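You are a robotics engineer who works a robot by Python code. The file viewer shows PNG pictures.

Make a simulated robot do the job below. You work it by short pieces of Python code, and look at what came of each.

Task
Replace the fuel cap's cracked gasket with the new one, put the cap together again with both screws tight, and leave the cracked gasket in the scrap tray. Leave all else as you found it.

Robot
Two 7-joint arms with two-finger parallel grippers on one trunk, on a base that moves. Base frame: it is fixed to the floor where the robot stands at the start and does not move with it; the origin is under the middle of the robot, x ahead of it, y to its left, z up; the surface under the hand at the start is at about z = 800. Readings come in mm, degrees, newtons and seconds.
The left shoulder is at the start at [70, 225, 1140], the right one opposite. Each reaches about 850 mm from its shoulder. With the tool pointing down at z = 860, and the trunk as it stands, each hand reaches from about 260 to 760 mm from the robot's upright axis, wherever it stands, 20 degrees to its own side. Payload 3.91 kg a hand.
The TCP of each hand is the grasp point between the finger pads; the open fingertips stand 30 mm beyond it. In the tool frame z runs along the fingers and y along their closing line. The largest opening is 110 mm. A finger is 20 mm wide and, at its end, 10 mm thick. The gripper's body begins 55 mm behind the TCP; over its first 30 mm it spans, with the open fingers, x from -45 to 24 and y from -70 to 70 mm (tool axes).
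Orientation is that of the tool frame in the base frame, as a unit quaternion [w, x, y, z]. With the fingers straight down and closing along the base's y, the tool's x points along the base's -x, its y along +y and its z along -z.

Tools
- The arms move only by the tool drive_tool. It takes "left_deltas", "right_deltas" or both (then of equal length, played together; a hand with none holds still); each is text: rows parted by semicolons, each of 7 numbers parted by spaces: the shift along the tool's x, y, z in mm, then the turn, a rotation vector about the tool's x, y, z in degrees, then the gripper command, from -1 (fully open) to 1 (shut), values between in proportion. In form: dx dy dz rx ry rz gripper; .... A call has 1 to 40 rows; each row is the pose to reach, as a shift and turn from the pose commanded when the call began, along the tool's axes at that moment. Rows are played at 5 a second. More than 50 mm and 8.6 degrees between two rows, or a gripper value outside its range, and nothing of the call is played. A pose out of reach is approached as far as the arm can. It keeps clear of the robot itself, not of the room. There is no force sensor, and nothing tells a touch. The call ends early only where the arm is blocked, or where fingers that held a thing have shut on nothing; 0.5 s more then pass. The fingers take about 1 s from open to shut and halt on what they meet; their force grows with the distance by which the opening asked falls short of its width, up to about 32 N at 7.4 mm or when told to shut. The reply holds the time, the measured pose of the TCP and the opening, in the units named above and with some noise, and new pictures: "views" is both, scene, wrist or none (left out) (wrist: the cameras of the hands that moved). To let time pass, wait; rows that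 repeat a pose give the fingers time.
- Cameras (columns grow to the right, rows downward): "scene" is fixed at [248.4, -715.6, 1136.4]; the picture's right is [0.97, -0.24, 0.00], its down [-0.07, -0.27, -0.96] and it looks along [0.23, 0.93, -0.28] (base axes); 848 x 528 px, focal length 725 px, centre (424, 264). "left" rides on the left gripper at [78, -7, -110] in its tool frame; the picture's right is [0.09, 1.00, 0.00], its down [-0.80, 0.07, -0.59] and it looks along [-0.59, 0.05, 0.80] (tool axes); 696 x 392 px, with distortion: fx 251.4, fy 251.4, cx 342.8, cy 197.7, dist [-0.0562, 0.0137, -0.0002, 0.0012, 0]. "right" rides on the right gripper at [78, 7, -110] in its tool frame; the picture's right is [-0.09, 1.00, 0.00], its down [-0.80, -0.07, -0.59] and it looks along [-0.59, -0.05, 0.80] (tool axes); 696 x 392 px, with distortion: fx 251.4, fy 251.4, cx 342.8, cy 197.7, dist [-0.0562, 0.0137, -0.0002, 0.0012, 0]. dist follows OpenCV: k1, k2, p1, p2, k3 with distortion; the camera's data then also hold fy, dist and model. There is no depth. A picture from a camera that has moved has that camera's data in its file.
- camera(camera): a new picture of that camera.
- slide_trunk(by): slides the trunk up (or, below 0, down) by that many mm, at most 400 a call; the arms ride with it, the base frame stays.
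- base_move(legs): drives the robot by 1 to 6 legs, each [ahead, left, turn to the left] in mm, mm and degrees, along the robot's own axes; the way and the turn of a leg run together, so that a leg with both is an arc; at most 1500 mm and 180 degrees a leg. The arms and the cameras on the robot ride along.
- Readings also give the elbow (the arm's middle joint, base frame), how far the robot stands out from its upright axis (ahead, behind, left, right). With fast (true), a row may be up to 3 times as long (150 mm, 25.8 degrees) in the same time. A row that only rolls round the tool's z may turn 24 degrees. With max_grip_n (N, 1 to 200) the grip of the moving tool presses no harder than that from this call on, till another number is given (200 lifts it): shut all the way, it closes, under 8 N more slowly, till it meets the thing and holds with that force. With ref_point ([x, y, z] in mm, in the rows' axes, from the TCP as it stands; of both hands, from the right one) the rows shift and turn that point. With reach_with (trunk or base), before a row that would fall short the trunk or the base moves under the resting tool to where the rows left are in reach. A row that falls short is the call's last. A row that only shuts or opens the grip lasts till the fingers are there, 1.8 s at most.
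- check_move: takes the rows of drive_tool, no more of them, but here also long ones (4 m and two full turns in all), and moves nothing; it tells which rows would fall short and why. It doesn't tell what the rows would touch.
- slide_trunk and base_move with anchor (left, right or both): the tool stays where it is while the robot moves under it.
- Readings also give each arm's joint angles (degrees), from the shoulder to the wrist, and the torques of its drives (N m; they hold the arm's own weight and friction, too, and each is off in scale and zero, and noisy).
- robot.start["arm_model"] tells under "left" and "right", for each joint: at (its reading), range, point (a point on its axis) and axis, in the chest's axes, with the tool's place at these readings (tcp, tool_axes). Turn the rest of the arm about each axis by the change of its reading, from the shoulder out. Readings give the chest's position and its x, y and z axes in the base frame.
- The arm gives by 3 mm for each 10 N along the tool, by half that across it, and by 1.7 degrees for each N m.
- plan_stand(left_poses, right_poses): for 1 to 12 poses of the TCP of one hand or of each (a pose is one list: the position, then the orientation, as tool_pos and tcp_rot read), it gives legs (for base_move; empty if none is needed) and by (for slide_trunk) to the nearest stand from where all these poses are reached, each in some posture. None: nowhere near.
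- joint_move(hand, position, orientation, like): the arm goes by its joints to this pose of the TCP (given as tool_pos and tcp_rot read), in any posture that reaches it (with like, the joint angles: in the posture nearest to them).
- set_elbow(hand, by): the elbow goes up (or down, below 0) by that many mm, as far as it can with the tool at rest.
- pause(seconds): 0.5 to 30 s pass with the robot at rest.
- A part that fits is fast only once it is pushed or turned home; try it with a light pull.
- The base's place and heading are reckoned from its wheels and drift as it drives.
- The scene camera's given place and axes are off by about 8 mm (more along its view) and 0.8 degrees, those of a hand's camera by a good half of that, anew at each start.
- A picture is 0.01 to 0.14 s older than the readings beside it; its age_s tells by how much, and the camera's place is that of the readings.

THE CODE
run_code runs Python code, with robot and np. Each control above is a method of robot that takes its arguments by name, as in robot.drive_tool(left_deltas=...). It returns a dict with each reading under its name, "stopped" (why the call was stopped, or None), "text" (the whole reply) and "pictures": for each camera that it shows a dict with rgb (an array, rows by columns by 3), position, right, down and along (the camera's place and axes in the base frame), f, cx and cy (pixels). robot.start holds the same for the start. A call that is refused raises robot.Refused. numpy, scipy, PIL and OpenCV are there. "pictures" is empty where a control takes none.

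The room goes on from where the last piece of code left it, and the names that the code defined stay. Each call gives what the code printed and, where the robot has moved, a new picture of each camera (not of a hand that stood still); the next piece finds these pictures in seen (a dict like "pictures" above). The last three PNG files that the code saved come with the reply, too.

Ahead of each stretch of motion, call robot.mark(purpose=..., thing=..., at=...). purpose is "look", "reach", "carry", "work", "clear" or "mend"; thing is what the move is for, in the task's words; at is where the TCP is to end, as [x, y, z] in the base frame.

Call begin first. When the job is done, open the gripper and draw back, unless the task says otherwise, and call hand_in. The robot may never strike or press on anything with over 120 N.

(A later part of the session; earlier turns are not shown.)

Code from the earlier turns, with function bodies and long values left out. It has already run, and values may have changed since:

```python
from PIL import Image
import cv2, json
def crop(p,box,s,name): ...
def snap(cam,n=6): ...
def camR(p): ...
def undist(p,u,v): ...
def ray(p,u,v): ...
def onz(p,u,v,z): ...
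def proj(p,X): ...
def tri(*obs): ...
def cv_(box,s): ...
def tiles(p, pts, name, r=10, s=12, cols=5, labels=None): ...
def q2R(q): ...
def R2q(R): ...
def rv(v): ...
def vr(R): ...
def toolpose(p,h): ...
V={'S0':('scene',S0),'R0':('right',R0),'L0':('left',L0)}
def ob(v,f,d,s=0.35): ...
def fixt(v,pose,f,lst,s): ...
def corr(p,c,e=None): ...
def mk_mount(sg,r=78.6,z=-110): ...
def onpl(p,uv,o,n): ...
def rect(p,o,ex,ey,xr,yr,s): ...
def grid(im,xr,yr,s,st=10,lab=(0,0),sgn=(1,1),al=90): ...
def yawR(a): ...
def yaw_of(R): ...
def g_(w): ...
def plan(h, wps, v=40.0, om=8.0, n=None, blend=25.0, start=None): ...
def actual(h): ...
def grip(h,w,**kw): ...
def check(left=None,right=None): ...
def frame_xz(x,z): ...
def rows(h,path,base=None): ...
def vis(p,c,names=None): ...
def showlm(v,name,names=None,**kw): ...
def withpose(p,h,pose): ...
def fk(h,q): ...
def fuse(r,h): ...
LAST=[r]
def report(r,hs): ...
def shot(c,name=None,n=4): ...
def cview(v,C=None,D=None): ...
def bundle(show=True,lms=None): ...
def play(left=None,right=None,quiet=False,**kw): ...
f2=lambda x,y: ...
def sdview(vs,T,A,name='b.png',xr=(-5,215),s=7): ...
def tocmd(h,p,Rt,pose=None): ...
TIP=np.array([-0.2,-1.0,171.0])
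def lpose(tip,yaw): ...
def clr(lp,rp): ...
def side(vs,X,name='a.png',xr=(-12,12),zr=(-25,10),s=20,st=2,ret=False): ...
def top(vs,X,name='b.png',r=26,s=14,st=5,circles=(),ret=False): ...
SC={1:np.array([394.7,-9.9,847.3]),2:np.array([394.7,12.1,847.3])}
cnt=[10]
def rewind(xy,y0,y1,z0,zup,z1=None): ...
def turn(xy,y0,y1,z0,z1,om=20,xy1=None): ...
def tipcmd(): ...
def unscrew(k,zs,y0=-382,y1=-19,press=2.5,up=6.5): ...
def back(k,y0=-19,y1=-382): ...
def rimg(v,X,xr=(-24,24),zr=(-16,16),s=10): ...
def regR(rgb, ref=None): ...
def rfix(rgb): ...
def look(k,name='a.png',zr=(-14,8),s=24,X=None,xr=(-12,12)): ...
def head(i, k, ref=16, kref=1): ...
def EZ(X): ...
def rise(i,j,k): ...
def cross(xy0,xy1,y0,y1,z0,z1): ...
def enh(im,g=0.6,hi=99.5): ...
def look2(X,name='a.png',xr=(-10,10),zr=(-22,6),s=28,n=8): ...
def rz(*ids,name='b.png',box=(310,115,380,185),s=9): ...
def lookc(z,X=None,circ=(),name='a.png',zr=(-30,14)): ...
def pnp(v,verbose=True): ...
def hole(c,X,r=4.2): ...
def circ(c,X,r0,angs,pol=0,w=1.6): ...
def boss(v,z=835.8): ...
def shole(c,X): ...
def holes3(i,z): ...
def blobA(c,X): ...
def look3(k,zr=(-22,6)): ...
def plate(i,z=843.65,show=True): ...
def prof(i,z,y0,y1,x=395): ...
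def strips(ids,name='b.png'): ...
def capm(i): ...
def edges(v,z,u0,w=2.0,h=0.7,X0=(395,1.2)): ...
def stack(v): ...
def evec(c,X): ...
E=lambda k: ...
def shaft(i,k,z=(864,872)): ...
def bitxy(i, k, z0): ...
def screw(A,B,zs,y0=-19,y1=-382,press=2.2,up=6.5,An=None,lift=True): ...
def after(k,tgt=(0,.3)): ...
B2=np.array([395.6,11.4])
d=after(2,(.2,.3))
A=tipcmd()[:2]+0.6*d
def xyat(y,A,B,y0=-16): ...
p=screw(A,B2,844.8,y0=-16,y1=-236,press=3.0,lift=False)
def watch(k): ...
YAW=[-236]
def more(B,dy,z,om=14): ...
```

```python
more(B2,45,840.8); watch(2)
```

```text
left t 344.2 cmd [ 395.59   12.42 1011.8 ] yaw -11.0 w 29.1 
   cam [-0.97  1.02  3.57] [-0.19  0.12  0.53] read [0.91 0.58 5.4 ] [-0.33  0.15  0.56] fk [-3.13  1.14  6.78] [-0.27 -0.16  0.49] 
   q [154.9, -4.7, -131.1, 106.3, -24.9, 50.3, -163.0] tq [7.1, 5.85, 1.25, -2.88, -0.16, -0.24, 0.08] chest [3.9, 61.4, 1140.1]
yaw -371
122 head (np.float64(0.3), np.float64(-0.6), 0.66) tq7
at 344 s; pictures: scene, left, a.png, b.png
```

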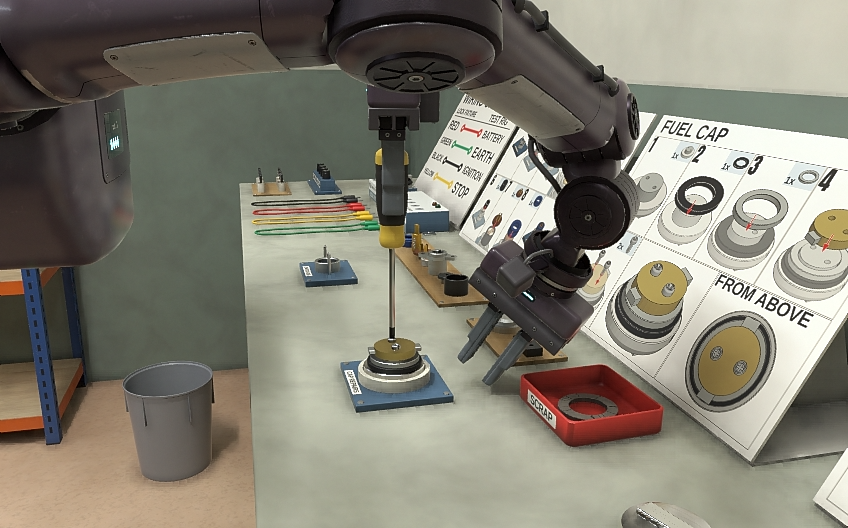

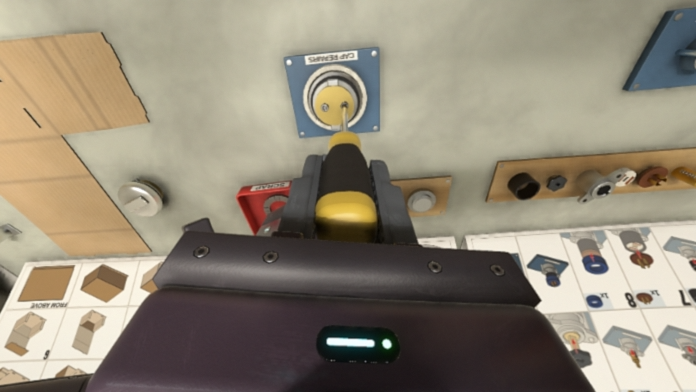

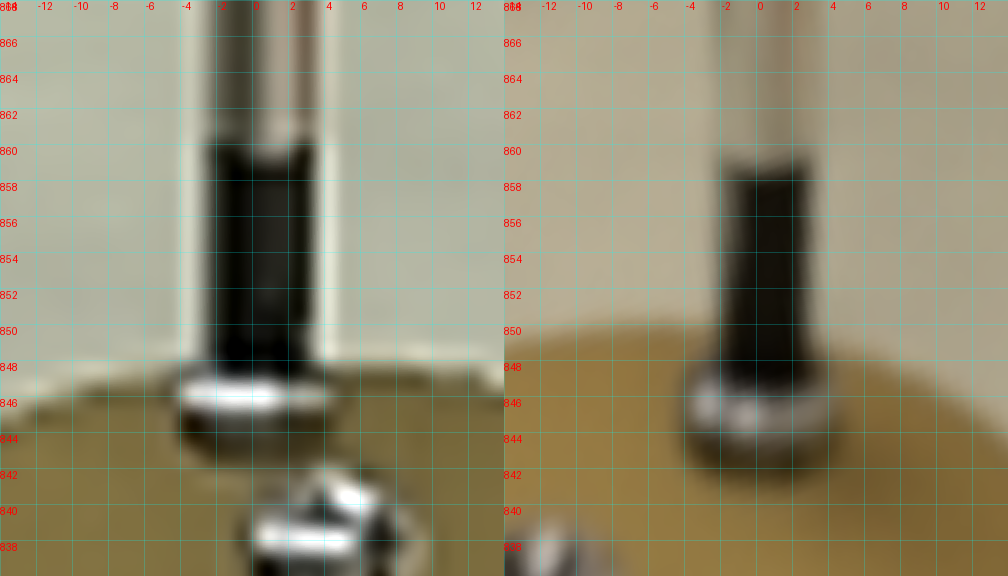

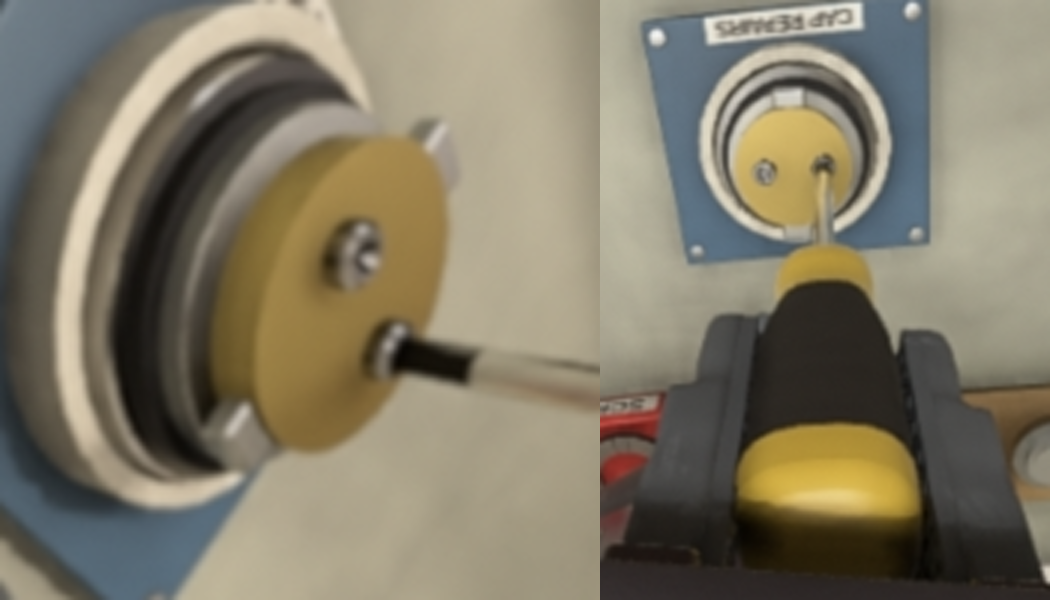

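```python
p=[lpose([*B2,z],-370) for z in (845.5,850)]+turn(B2,-370,-187,850,848.6,om=22,xy1=B2+[-0.3,-0.5])
robot.mark(purpose='work',thing='second screw',at=list(map(float,p[-1][0])))
play(left=p); YAW[0]=-187
d=after(2,(.2,.3)); print(head(cnt[0],1))
Image.fromarray(np.hstack([cv2.resize(V['R%d'%j][1]['rgb'][20:125,420:510],None,fx=7,fy=7,interpolation=cv2.INTER_CUBIC) for j in (9,cnt[0])])).save('b.png')
```

```text
left t 347.1 cmd [ 395.38    9.88 1019.6 ] yaw 173.0 w 29.1 
   cam [-2.14  1.44  0.25] [0.13 0.1  0.19] read [0.82 2.62 1.3 ] [ 0.23 -0.01  0.  ] fk [-5.08  1.78  3.35] [ 0.15 -0.1   0.15] 
   q [132.0, 4.8, -106.4, 100.6, -69.4, 38.7, 0.1] tq [11.49, 5.13, 5.42, -3.73, -0.24, -0.03, 0.15] chest [4.5, 60.6, 1140.7]
123 head (np.float64(0.5), np.float64(-0.7), 0.61) bit [0.86 0.64] corr [-0.6   0.35]
(np.float64(0.0), np.float64(0.5), 0.89)
at 347 s; pictures: scene, left, a.png, b.png
```

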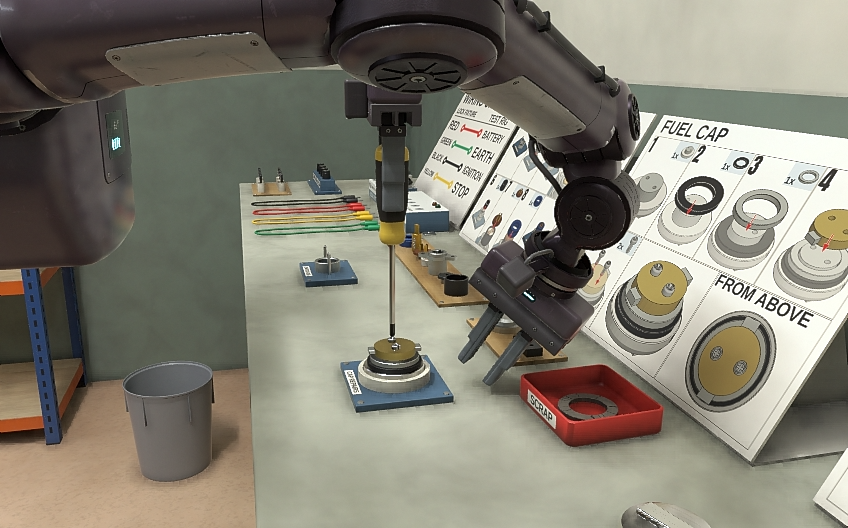

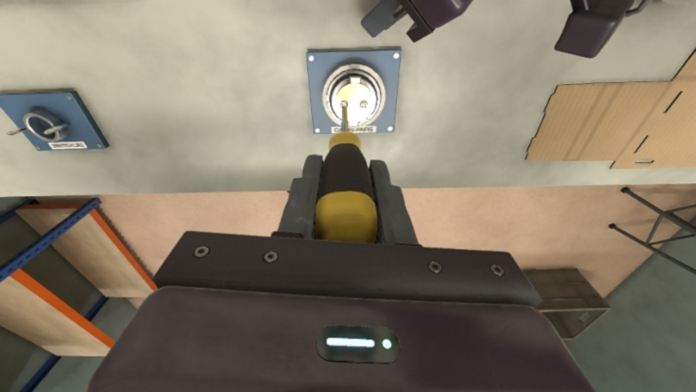

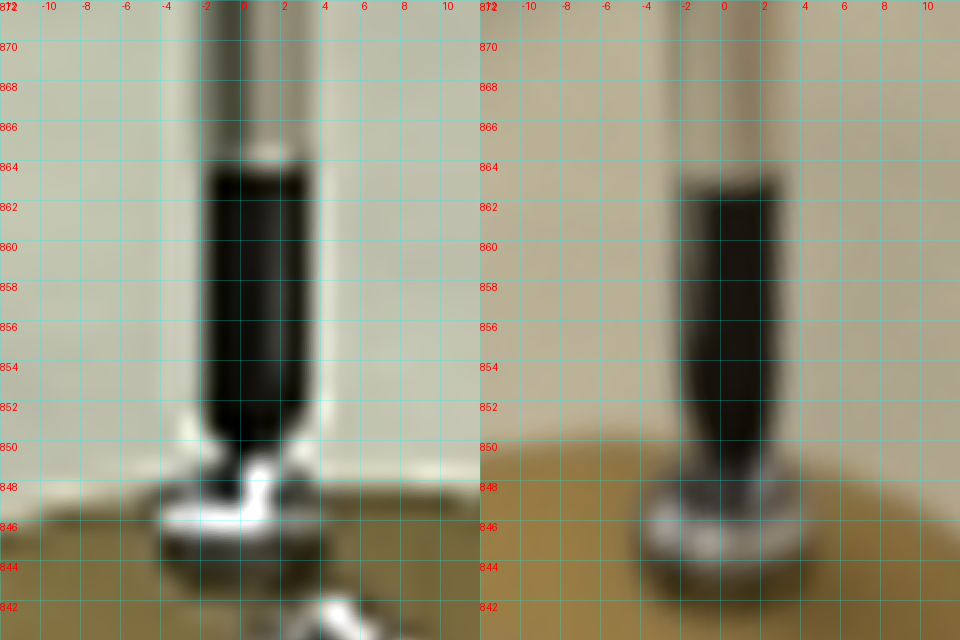

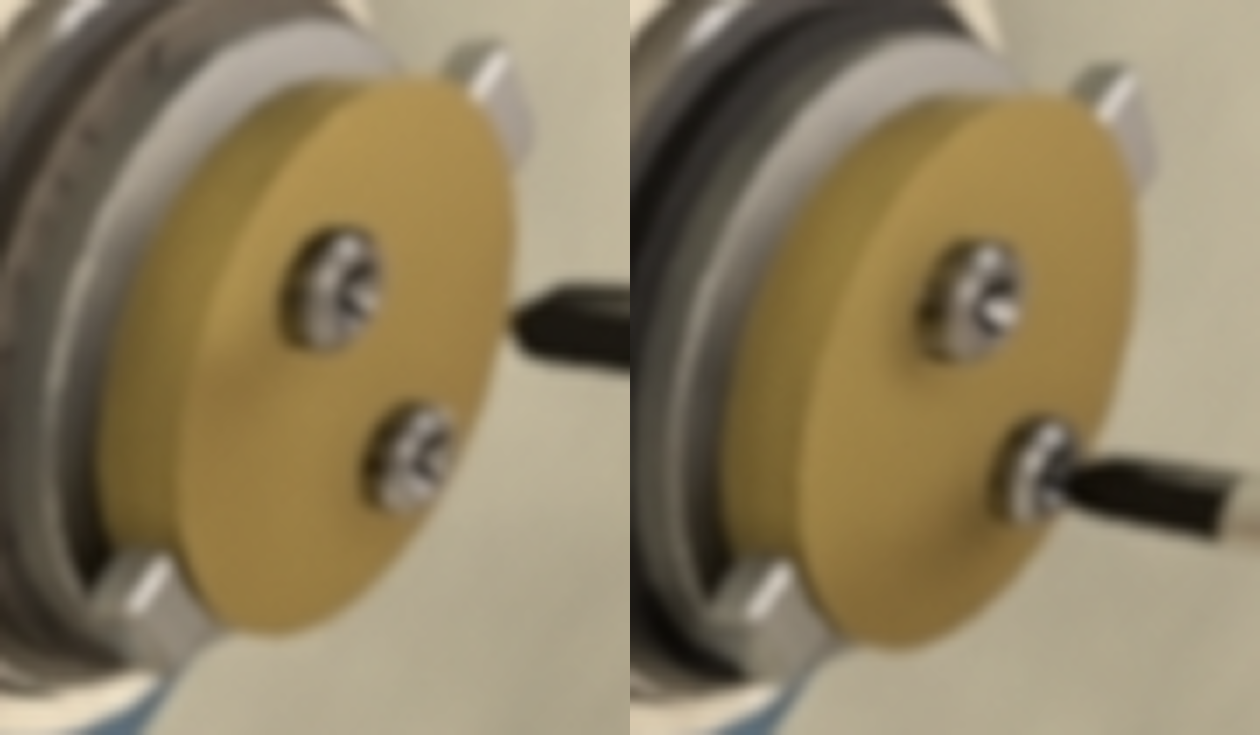

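```python
A=tipcmd()[:2]+0.6*d
p=[lpose([*A,z],-187) for z in (846.5,843.5,841.0)]+turn(A,-187,-222,841.0,840.6,om=12)
robot.mark(purpose='work',thing='second screw',at=list(map(float,p[-1][0])))
play(left=p); YAW[0]=-222; watch(2)
```

```text
left t 349.2 cmd [ 394.42   10.24 1011.6 ] yaw 138.0 w 29.1 
   cam [-2.03  2.07  4.79] [ 0.2  -0.06  0.79] read [0.98 1.56 5.7 ] [ 0.21 -0.08  0.78] fk [-4.35  1.73  6.97] [ 0.21 -0.29  0.76] 
   q [135.9, 3.7, -110.9, 101.9, -62.7, 41.0, -31.4] tq [8.39, 3.72, 3.93, -2.34, 0.43, -0.76, -0.14] chest [3.6, 60.9, 1139.8]
124 head (np.float64(0.3), np.float64(-0.6), 0.67) tq7
at 349 s; pictures: scene, left, a.png, b.png
```

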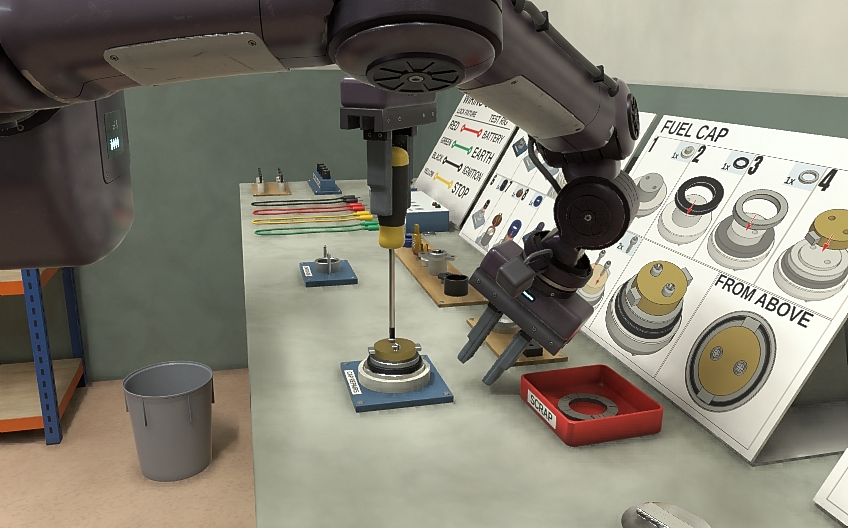

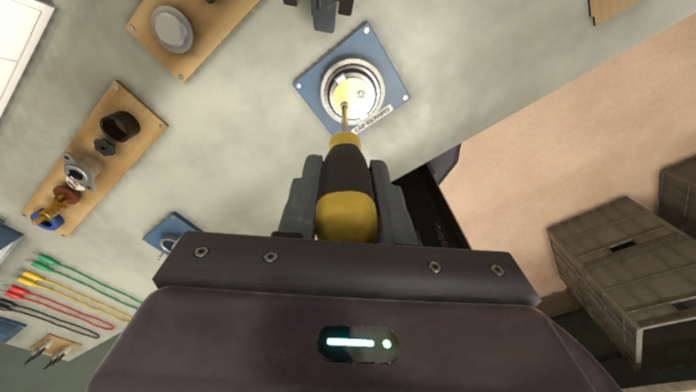

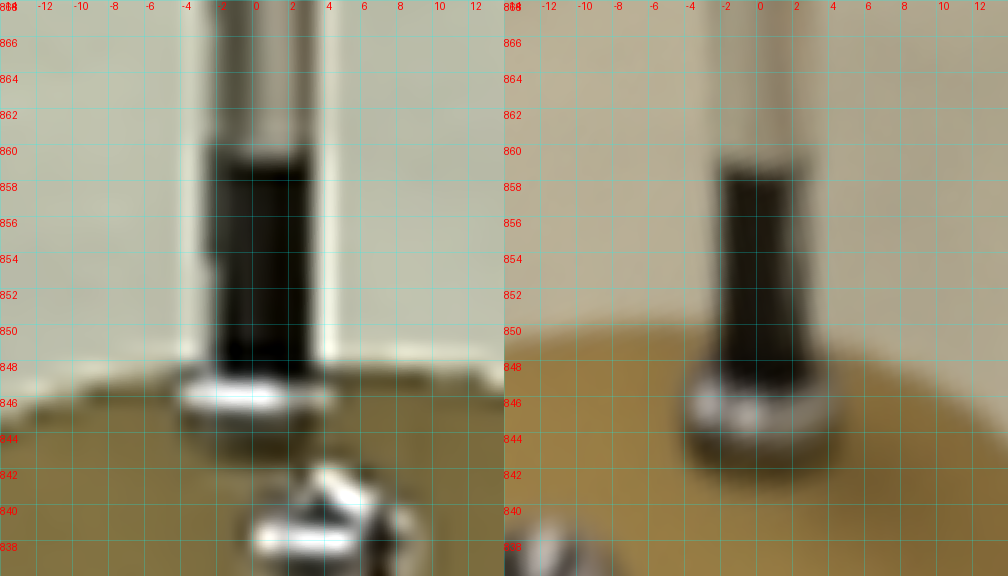

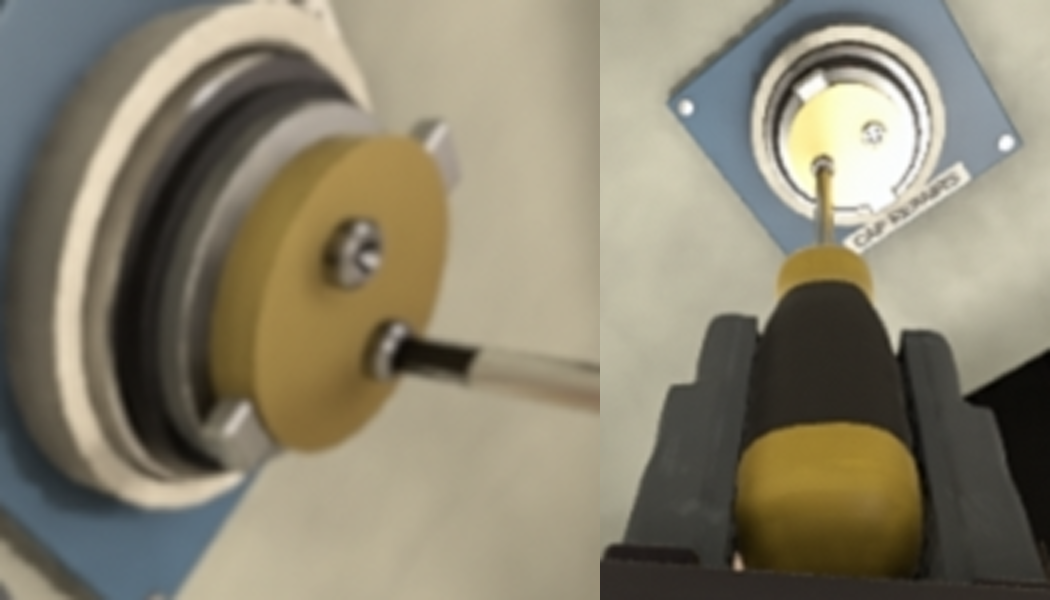

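```python
def bitstrip(ids,k=2,name='a.png'):
    rowsS=[];rowsR=[]
    for i in ids:
        t,R=V['S%d'%i][1]['poses']['left']; T=t+R@TIP; kk=1 if T[1]<0 else 2
        X=np.array([*SC[kk][:2],T[2]+8])
        for c,L in ((cview('S%d'%i),rowsS),(rfix(V['R%d'%i][1]['rgb']),rowsR)):
            im=np.ascontiguousarray(rect(c,X,np.r_[evec(c,X),0],[0,0,-1],(-5,5),(-10,8),14))
            im=(255*(im/255.)**.6).astype(np.uint8)
            cv2.putText(im,'%d:%d'%(i,round((yaw_of(R)+45)%90-45)),(2,16),0,.5,(255,0,0),1); L.append(im)
    Image.fromarray(np.vstack([np.hstack(rowsS),np.hstack(rowsR)])).save(name)
bitstrip([119,24,123,120,122,118,30,110,124])
```

```text
at 349 s; pictures: a.png
```

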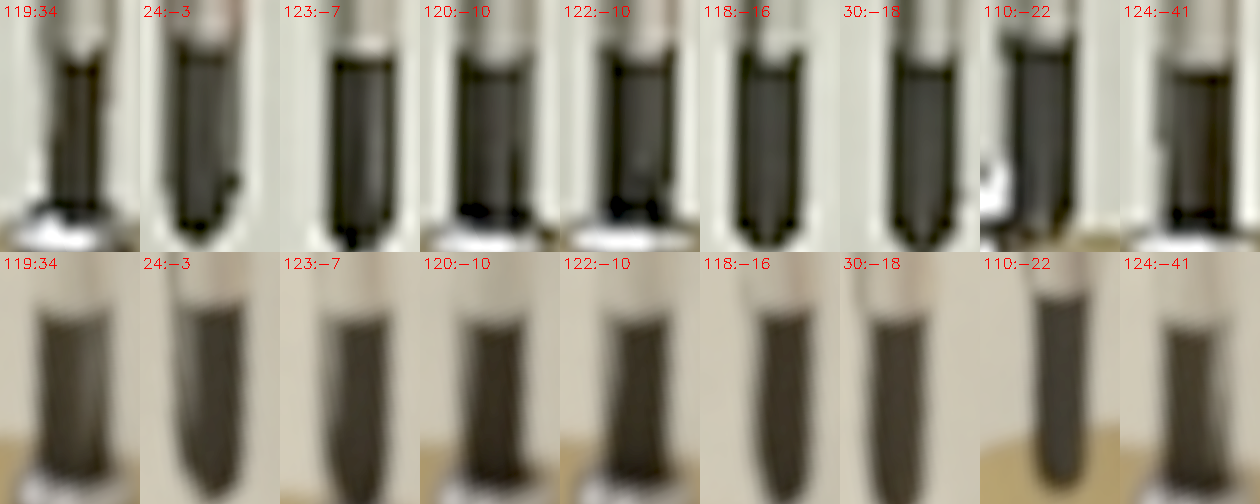

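```python
more(A,20,840.5,om=8); watch(2); bitstrip([119,24,123,120,118,110,124,cnt[0]],name='c.png')
```

```text
left t 350.4 cmd [ 394.15   10.47 1011.5 ] yaw 118.0 w 29.1 
   cam [-0.01  1.38  4.31] [ 0.19 -0.14  1.23] read [1.15 1.13 5.7 ] [ 0.35 -0.08  1.17] fk [-4.03  1.61  6.66] [ 0.28 -0.38  1.17] 
   q [138.1, 3.0, -113.1, 102.5, -59.2, 42.3, -49.4] tq [8.02, 2.36, 3.23, -1.64, 0.21, -0.04, -0.24] chest [3.7, 61.1, 1139.8]
yaw -242
125 head (np.float64(0.2), np.float64(-0.5), 0.66) tq7
at 350 s; pictures: scene, left, a.png, b.png, c.png
```

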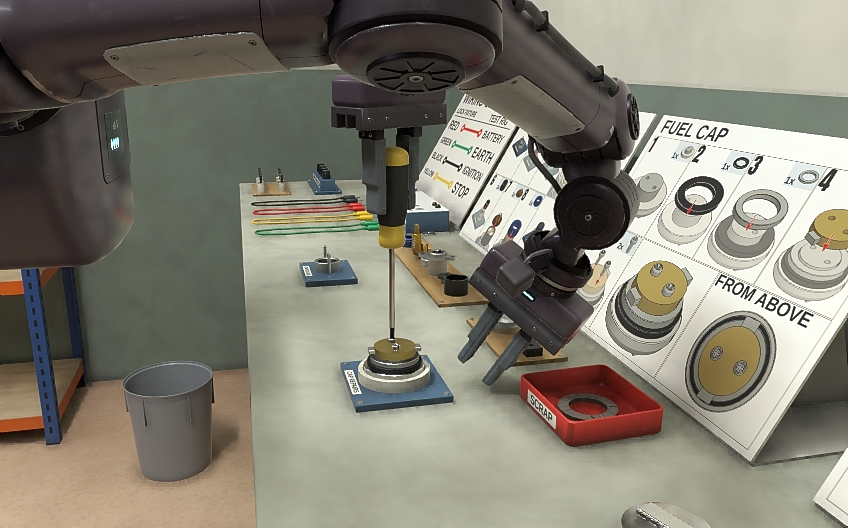

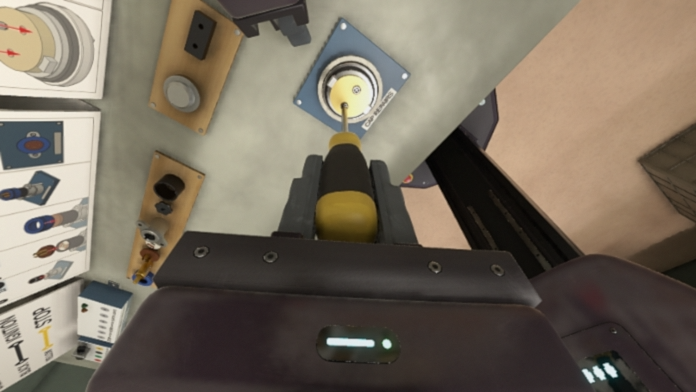

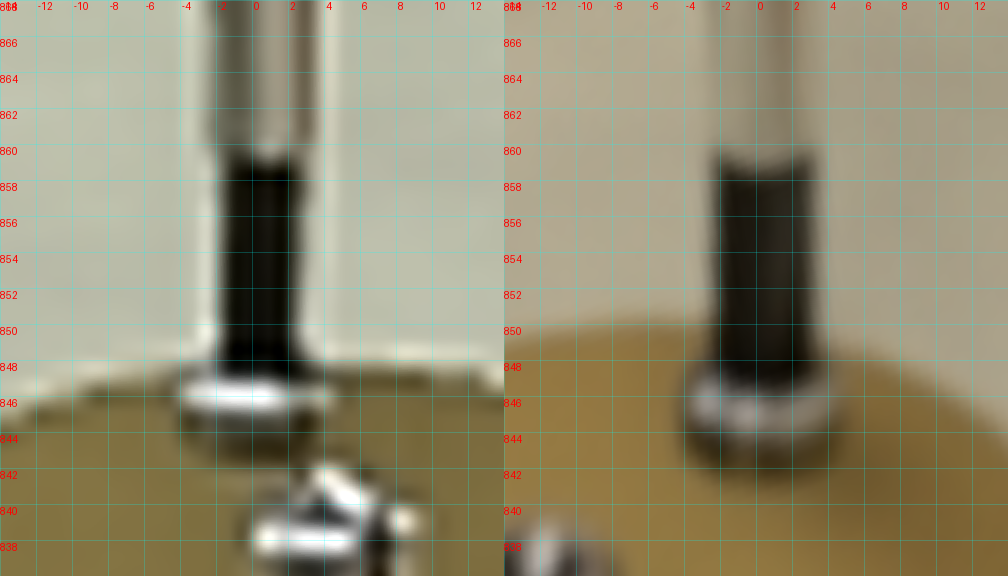

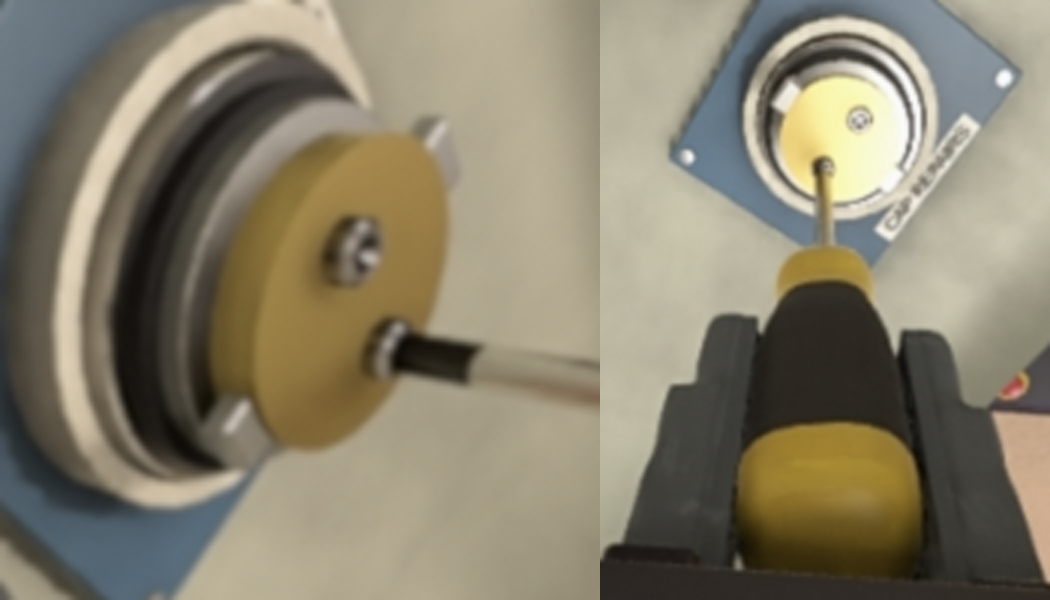

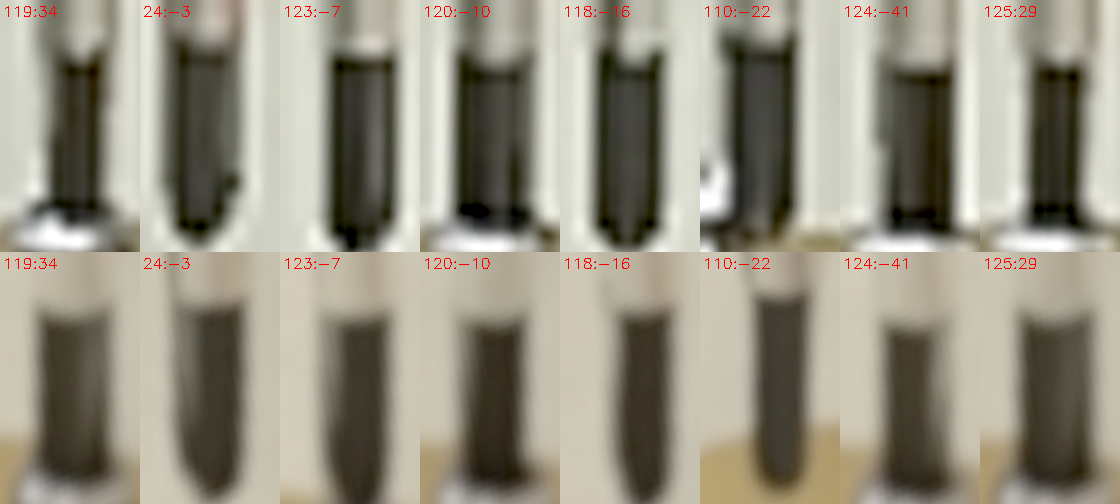

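```python
more(A,25,840.0,om=8); watch(2); bitstrip([119,24,123,120,118,110,124,125,cnt[0]],name='c.png')
```

```text
left t 351.6 cmd [ 393.95   10.86 1011.  ] yaw 93.0 w 29.1 
   cam [-0.65  2.36  5.75] [ 0.06 -0.14  1.56] read [1.45 0.44 6.2 ] [ 0.08 -0.08  1.46] fk [-4.1   0.67  6.99] [ 0.13 -0.33  1.5 ] 
   q [141.6, 1.9, -116.6, 103.4, -53.1, 44.4, -71.3] tq [7.86, 2.68, 2.96, -2.05, 0.4, -0.13, -0.45] chest [3.5, 61.0, 1139.4]
yaw -267
126 head (np.float64(0.2), np.float64(-0.6), 0.66) tq7
at 352 s; pictures: scene, left, a.png, b.png, c.png
```

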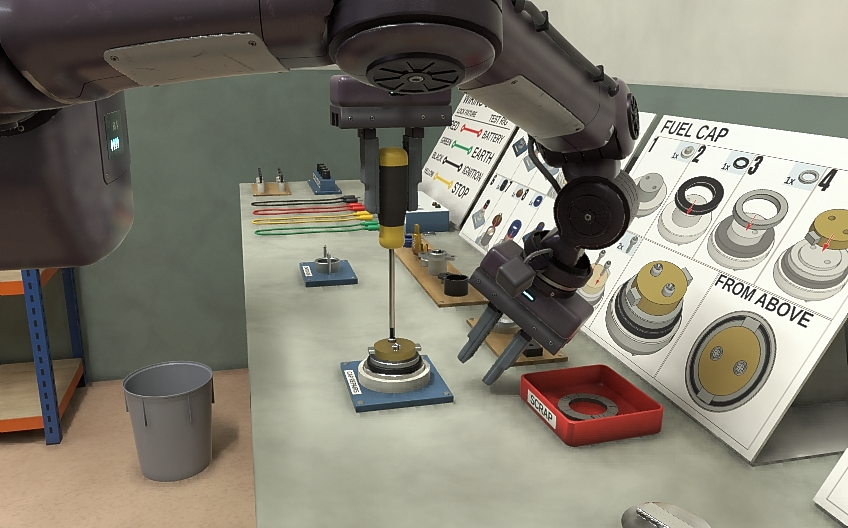

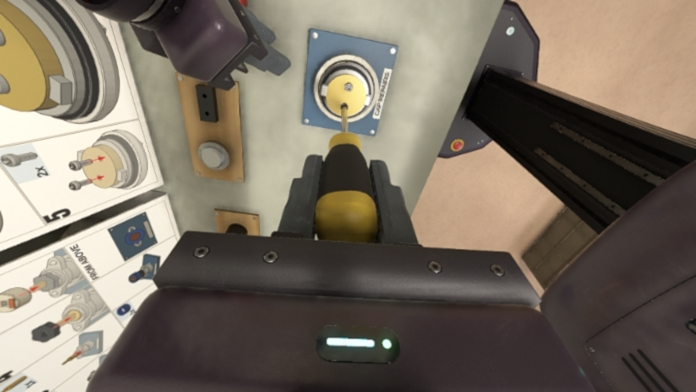

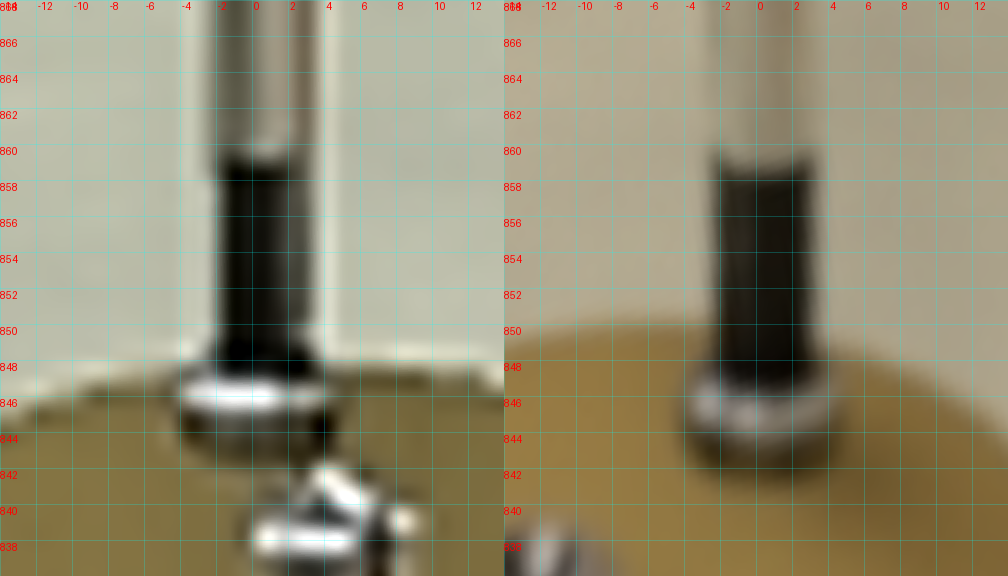

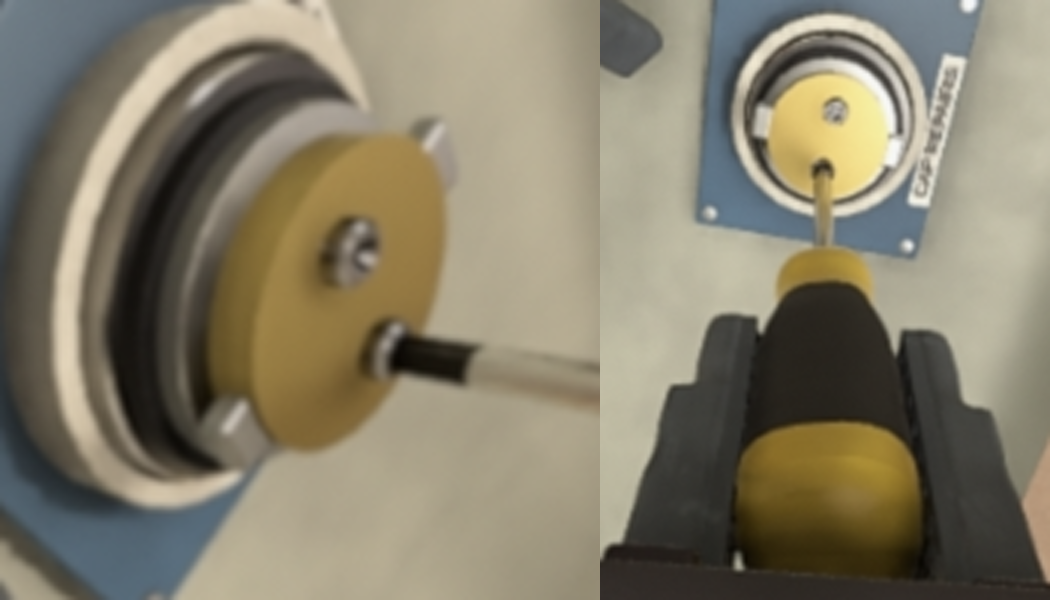

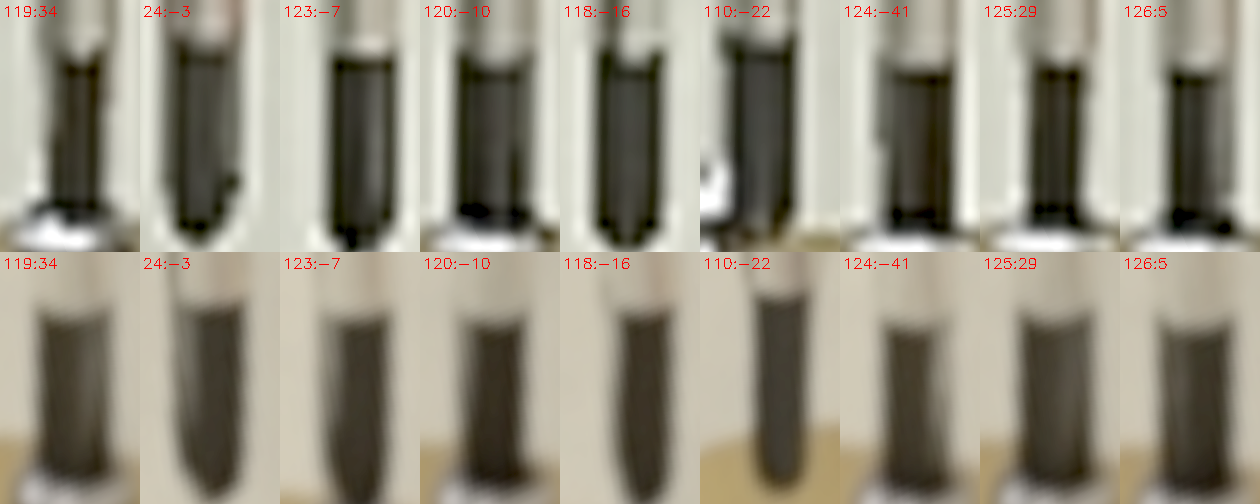

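```python
A1=np.array([395.1,-11.3])
p=[lpose([*A,841.5],-265),lpose([*A,846],-264),lpose([*A,852],-264)]+cross(A,A1,-264,-198,853,850)
robot.mark(purpose='reach',thing='first screw with the screwdriver',at=list(map(float,p[-1][0])))
play(left=p); YAW[0]=-198
d=after(1,(-.3,0)); print(head(cnt[0],2)); bitstrip([24,123,120,118,30,113,110,cnt[0]],name='c.png')
Image.fromarray(np.hstack([cv2.resize(V['R%d'%j][1]['rgb'][20:125,420:510],None,fx=7,fy=7,interpolation=cv2.INTER_CUBIC) for j in (9,cnt[0])])).save('b.png')
```

```text
left t 354.0 cmd [ 394.98  -12.31 1021.  ] yaw 162.0 w 29.1 
   cam [-1.16  2.11  0.12] [-0.03  0.17 -0.13] read [-1.58 -0.49  1.9 ] [-0.08  0.24 -0.19] fk [-4.28  0.54  3.03] [ 0.05 -0.02 -0.23] 
   q [132.4, 0.7, -106.5, 97.0, -68.3, 40.1, -10.2] tq [11.48, 6.35, 5.35, -3.71, -0.18, -0.06, 0.14] chest [5.8, 59.9, 1140.8]
127 head (np.float64(-0.1), np.float64(0.2), 0.91) bit [-0.79 -0.98] corr [0.67 0.77]
(np.float64(1.0), np.float64(-0.8), 0.54)
at 354 s; pictures: scene, left, a.png, c.png, b.png
```

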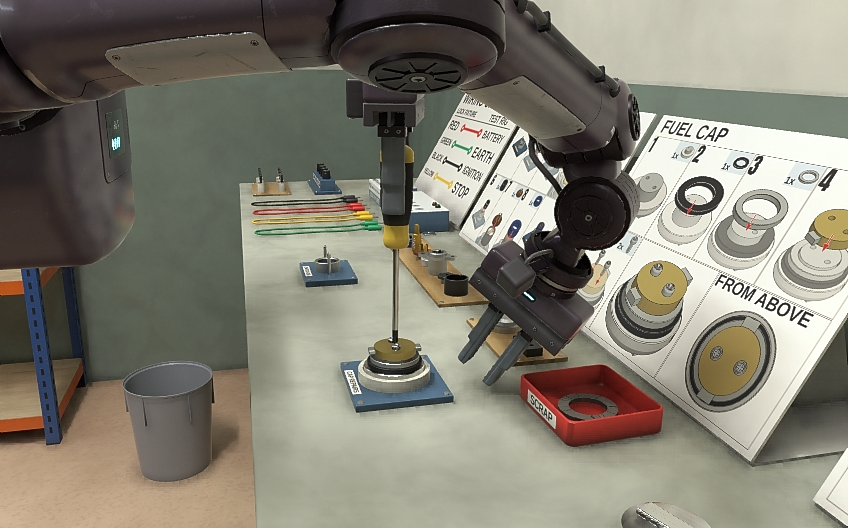

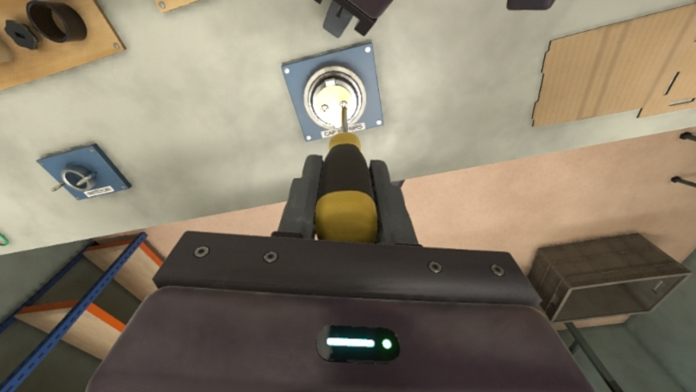

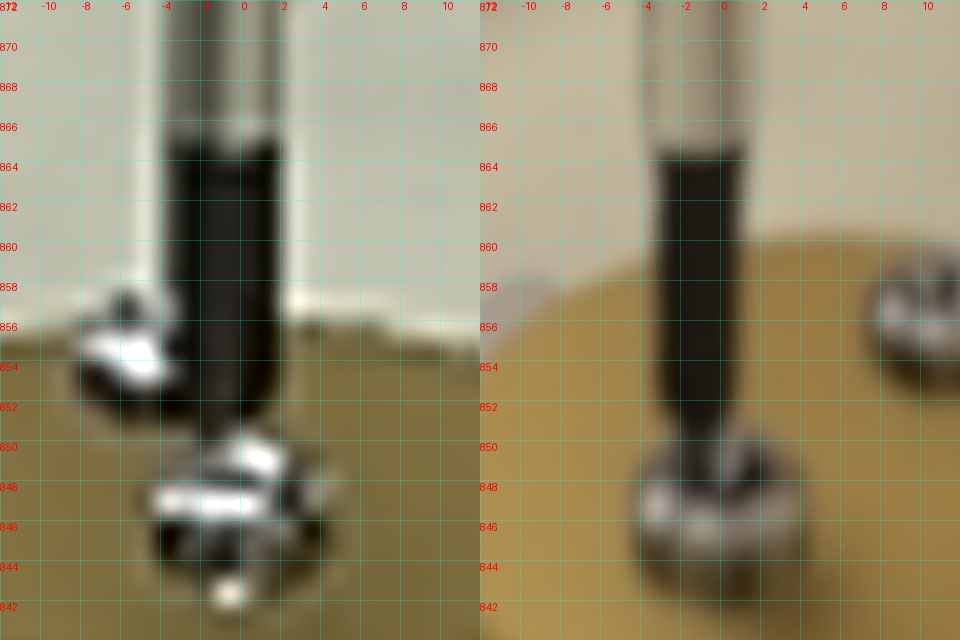

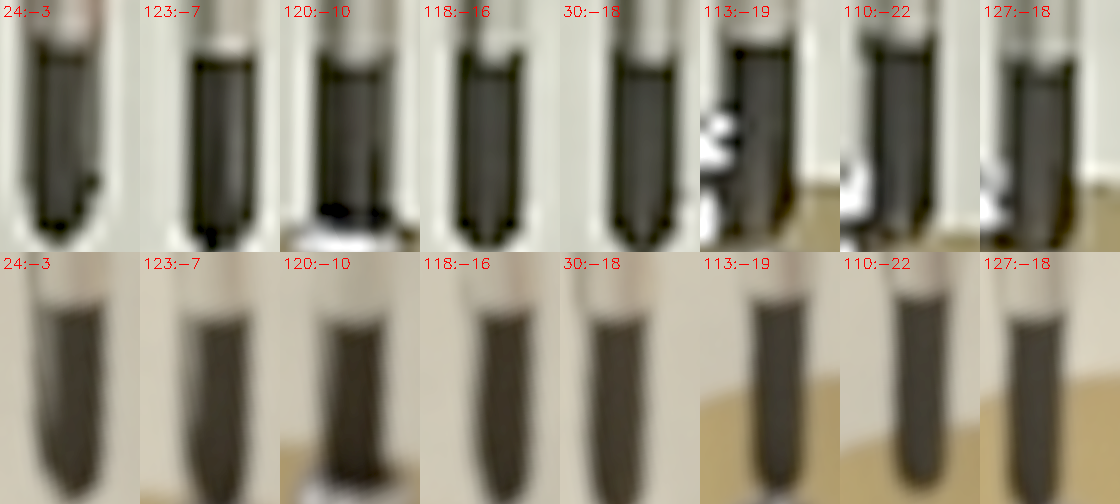

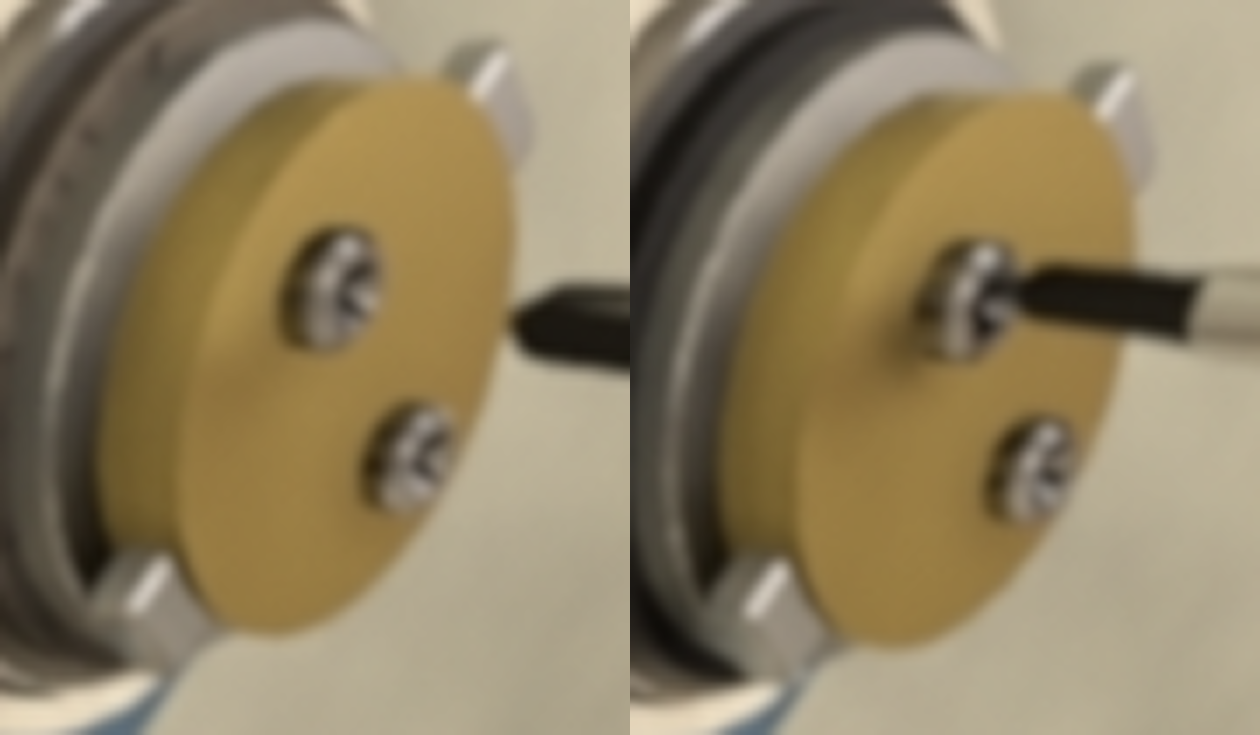

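```python
B1=np.array([395.5,-10.9])
p=screw(tipcmd()[:2]+0.7*d,B1,844.7,y0=-198,y1=-382)
p+=turn(B1,-382,-19,850.8,849.2,om=22,xy1=np.array([395.2,-11.6]))
robot.mark(purpose='work',thing='first screw',at=list(map(float,p[-1][0])))
print(len(p)); play(left=p)
d=after(1,(-.3,0)); print(head(cnt[0],2),rise(cnt[0],127,1))
```

```text
35
left t 361.5 cmd [ 395.34  -10.59 1020.2 ] yaw -19.0 w 29.1 
   cam [-0.65  1.86 -0.19] [ 0.23  0.08 -0.05] read [-0.34  1.69 -1.  ] [ 0.24  0.08 -0.11] fk [-4.7   0.52  1.56] [ 0.19 -0.16 -0.07] 
   q [128.1, 1.5, -102.6, 96.0, -74.3, 36.5, 166.4] tq [11.48, 4.97, 6.15, -3.61, -0.16, -0.17, 0.2] chest [4.7, 59.7, 1140.7]
128 head (np.float64(0.2), np.float64(-0.5), 0.88) bit [0.67 1.06] corr [-1.06 -0.33]
(np.float64(0.9), np.float64(-0.8), 0.54) [ 0.3  -0.6   0.92]
at 361 s; pictures: scene, left, a.png
```

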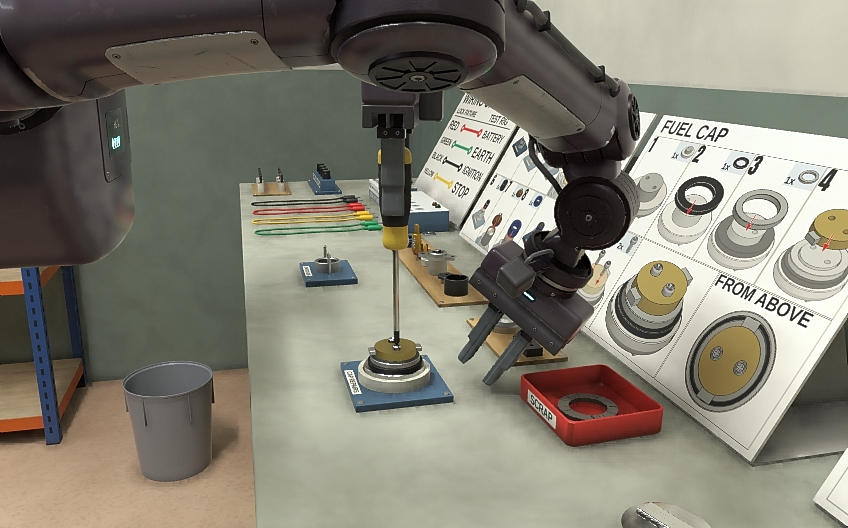

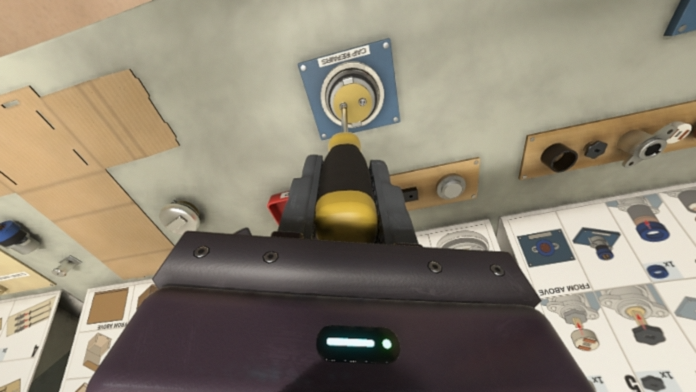

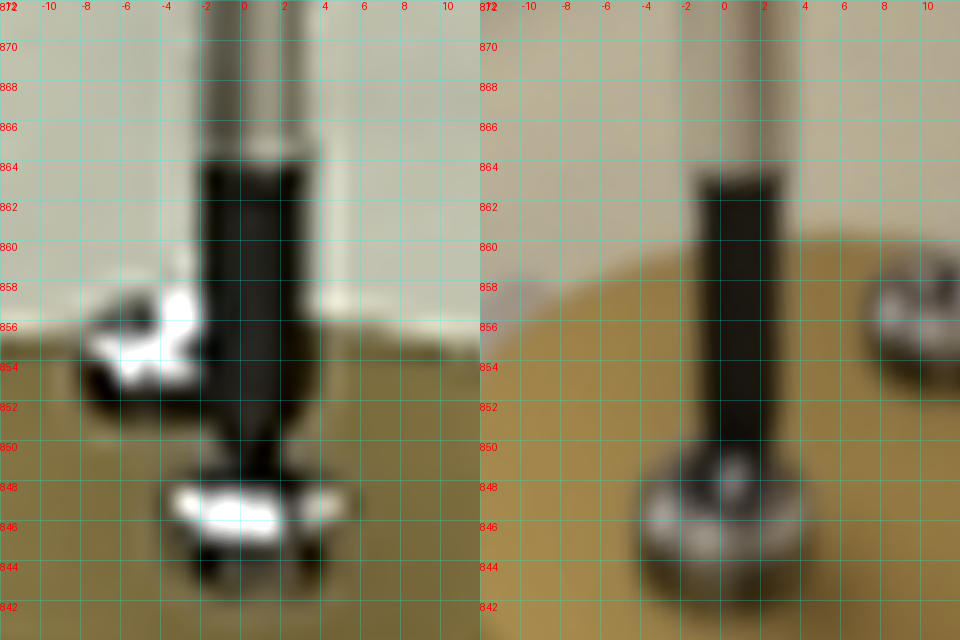

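```python
A=tipcmd()[:2]+[-0.2,-0.5]; B1=np.array([395.5,-11.2])
p=screw(A,B1,844.2,y0=-19,y1=-179,press=3.2,lift=False)
robot.mark(purpose='work',thing='first screw',at=list(map(float,p[-1][0])))
play(left=p); YAW[0]=-179; watch(1)
```

```text
left t 364.4 cmd [ 395.72  -12.2  1011.64] yaw -179.0 w 29.1 
   cam [-0.54  1.93  3.88] [ 0.22 -0.25  0.42] read [-0.02  1.9   5.36] [ 0.   -0.23  0.38] fk [-3.41  1.36  4.92] [ 0.17 -0.4   0.4 ] 
   q [148.1, -4.9, -123.2, 101.5, -38.6, 49.1, 23.8] tq [7.66, 4.9, 2.36, -3.33, 0.3, -0.07, 0.17] chest [5.1, 61.1, 1138.9]
129 head (np.float64(0.2), np.float64(-0.8), 0.67) tq7
at 364 s; pictures: scene, left, a.png, b.png
```

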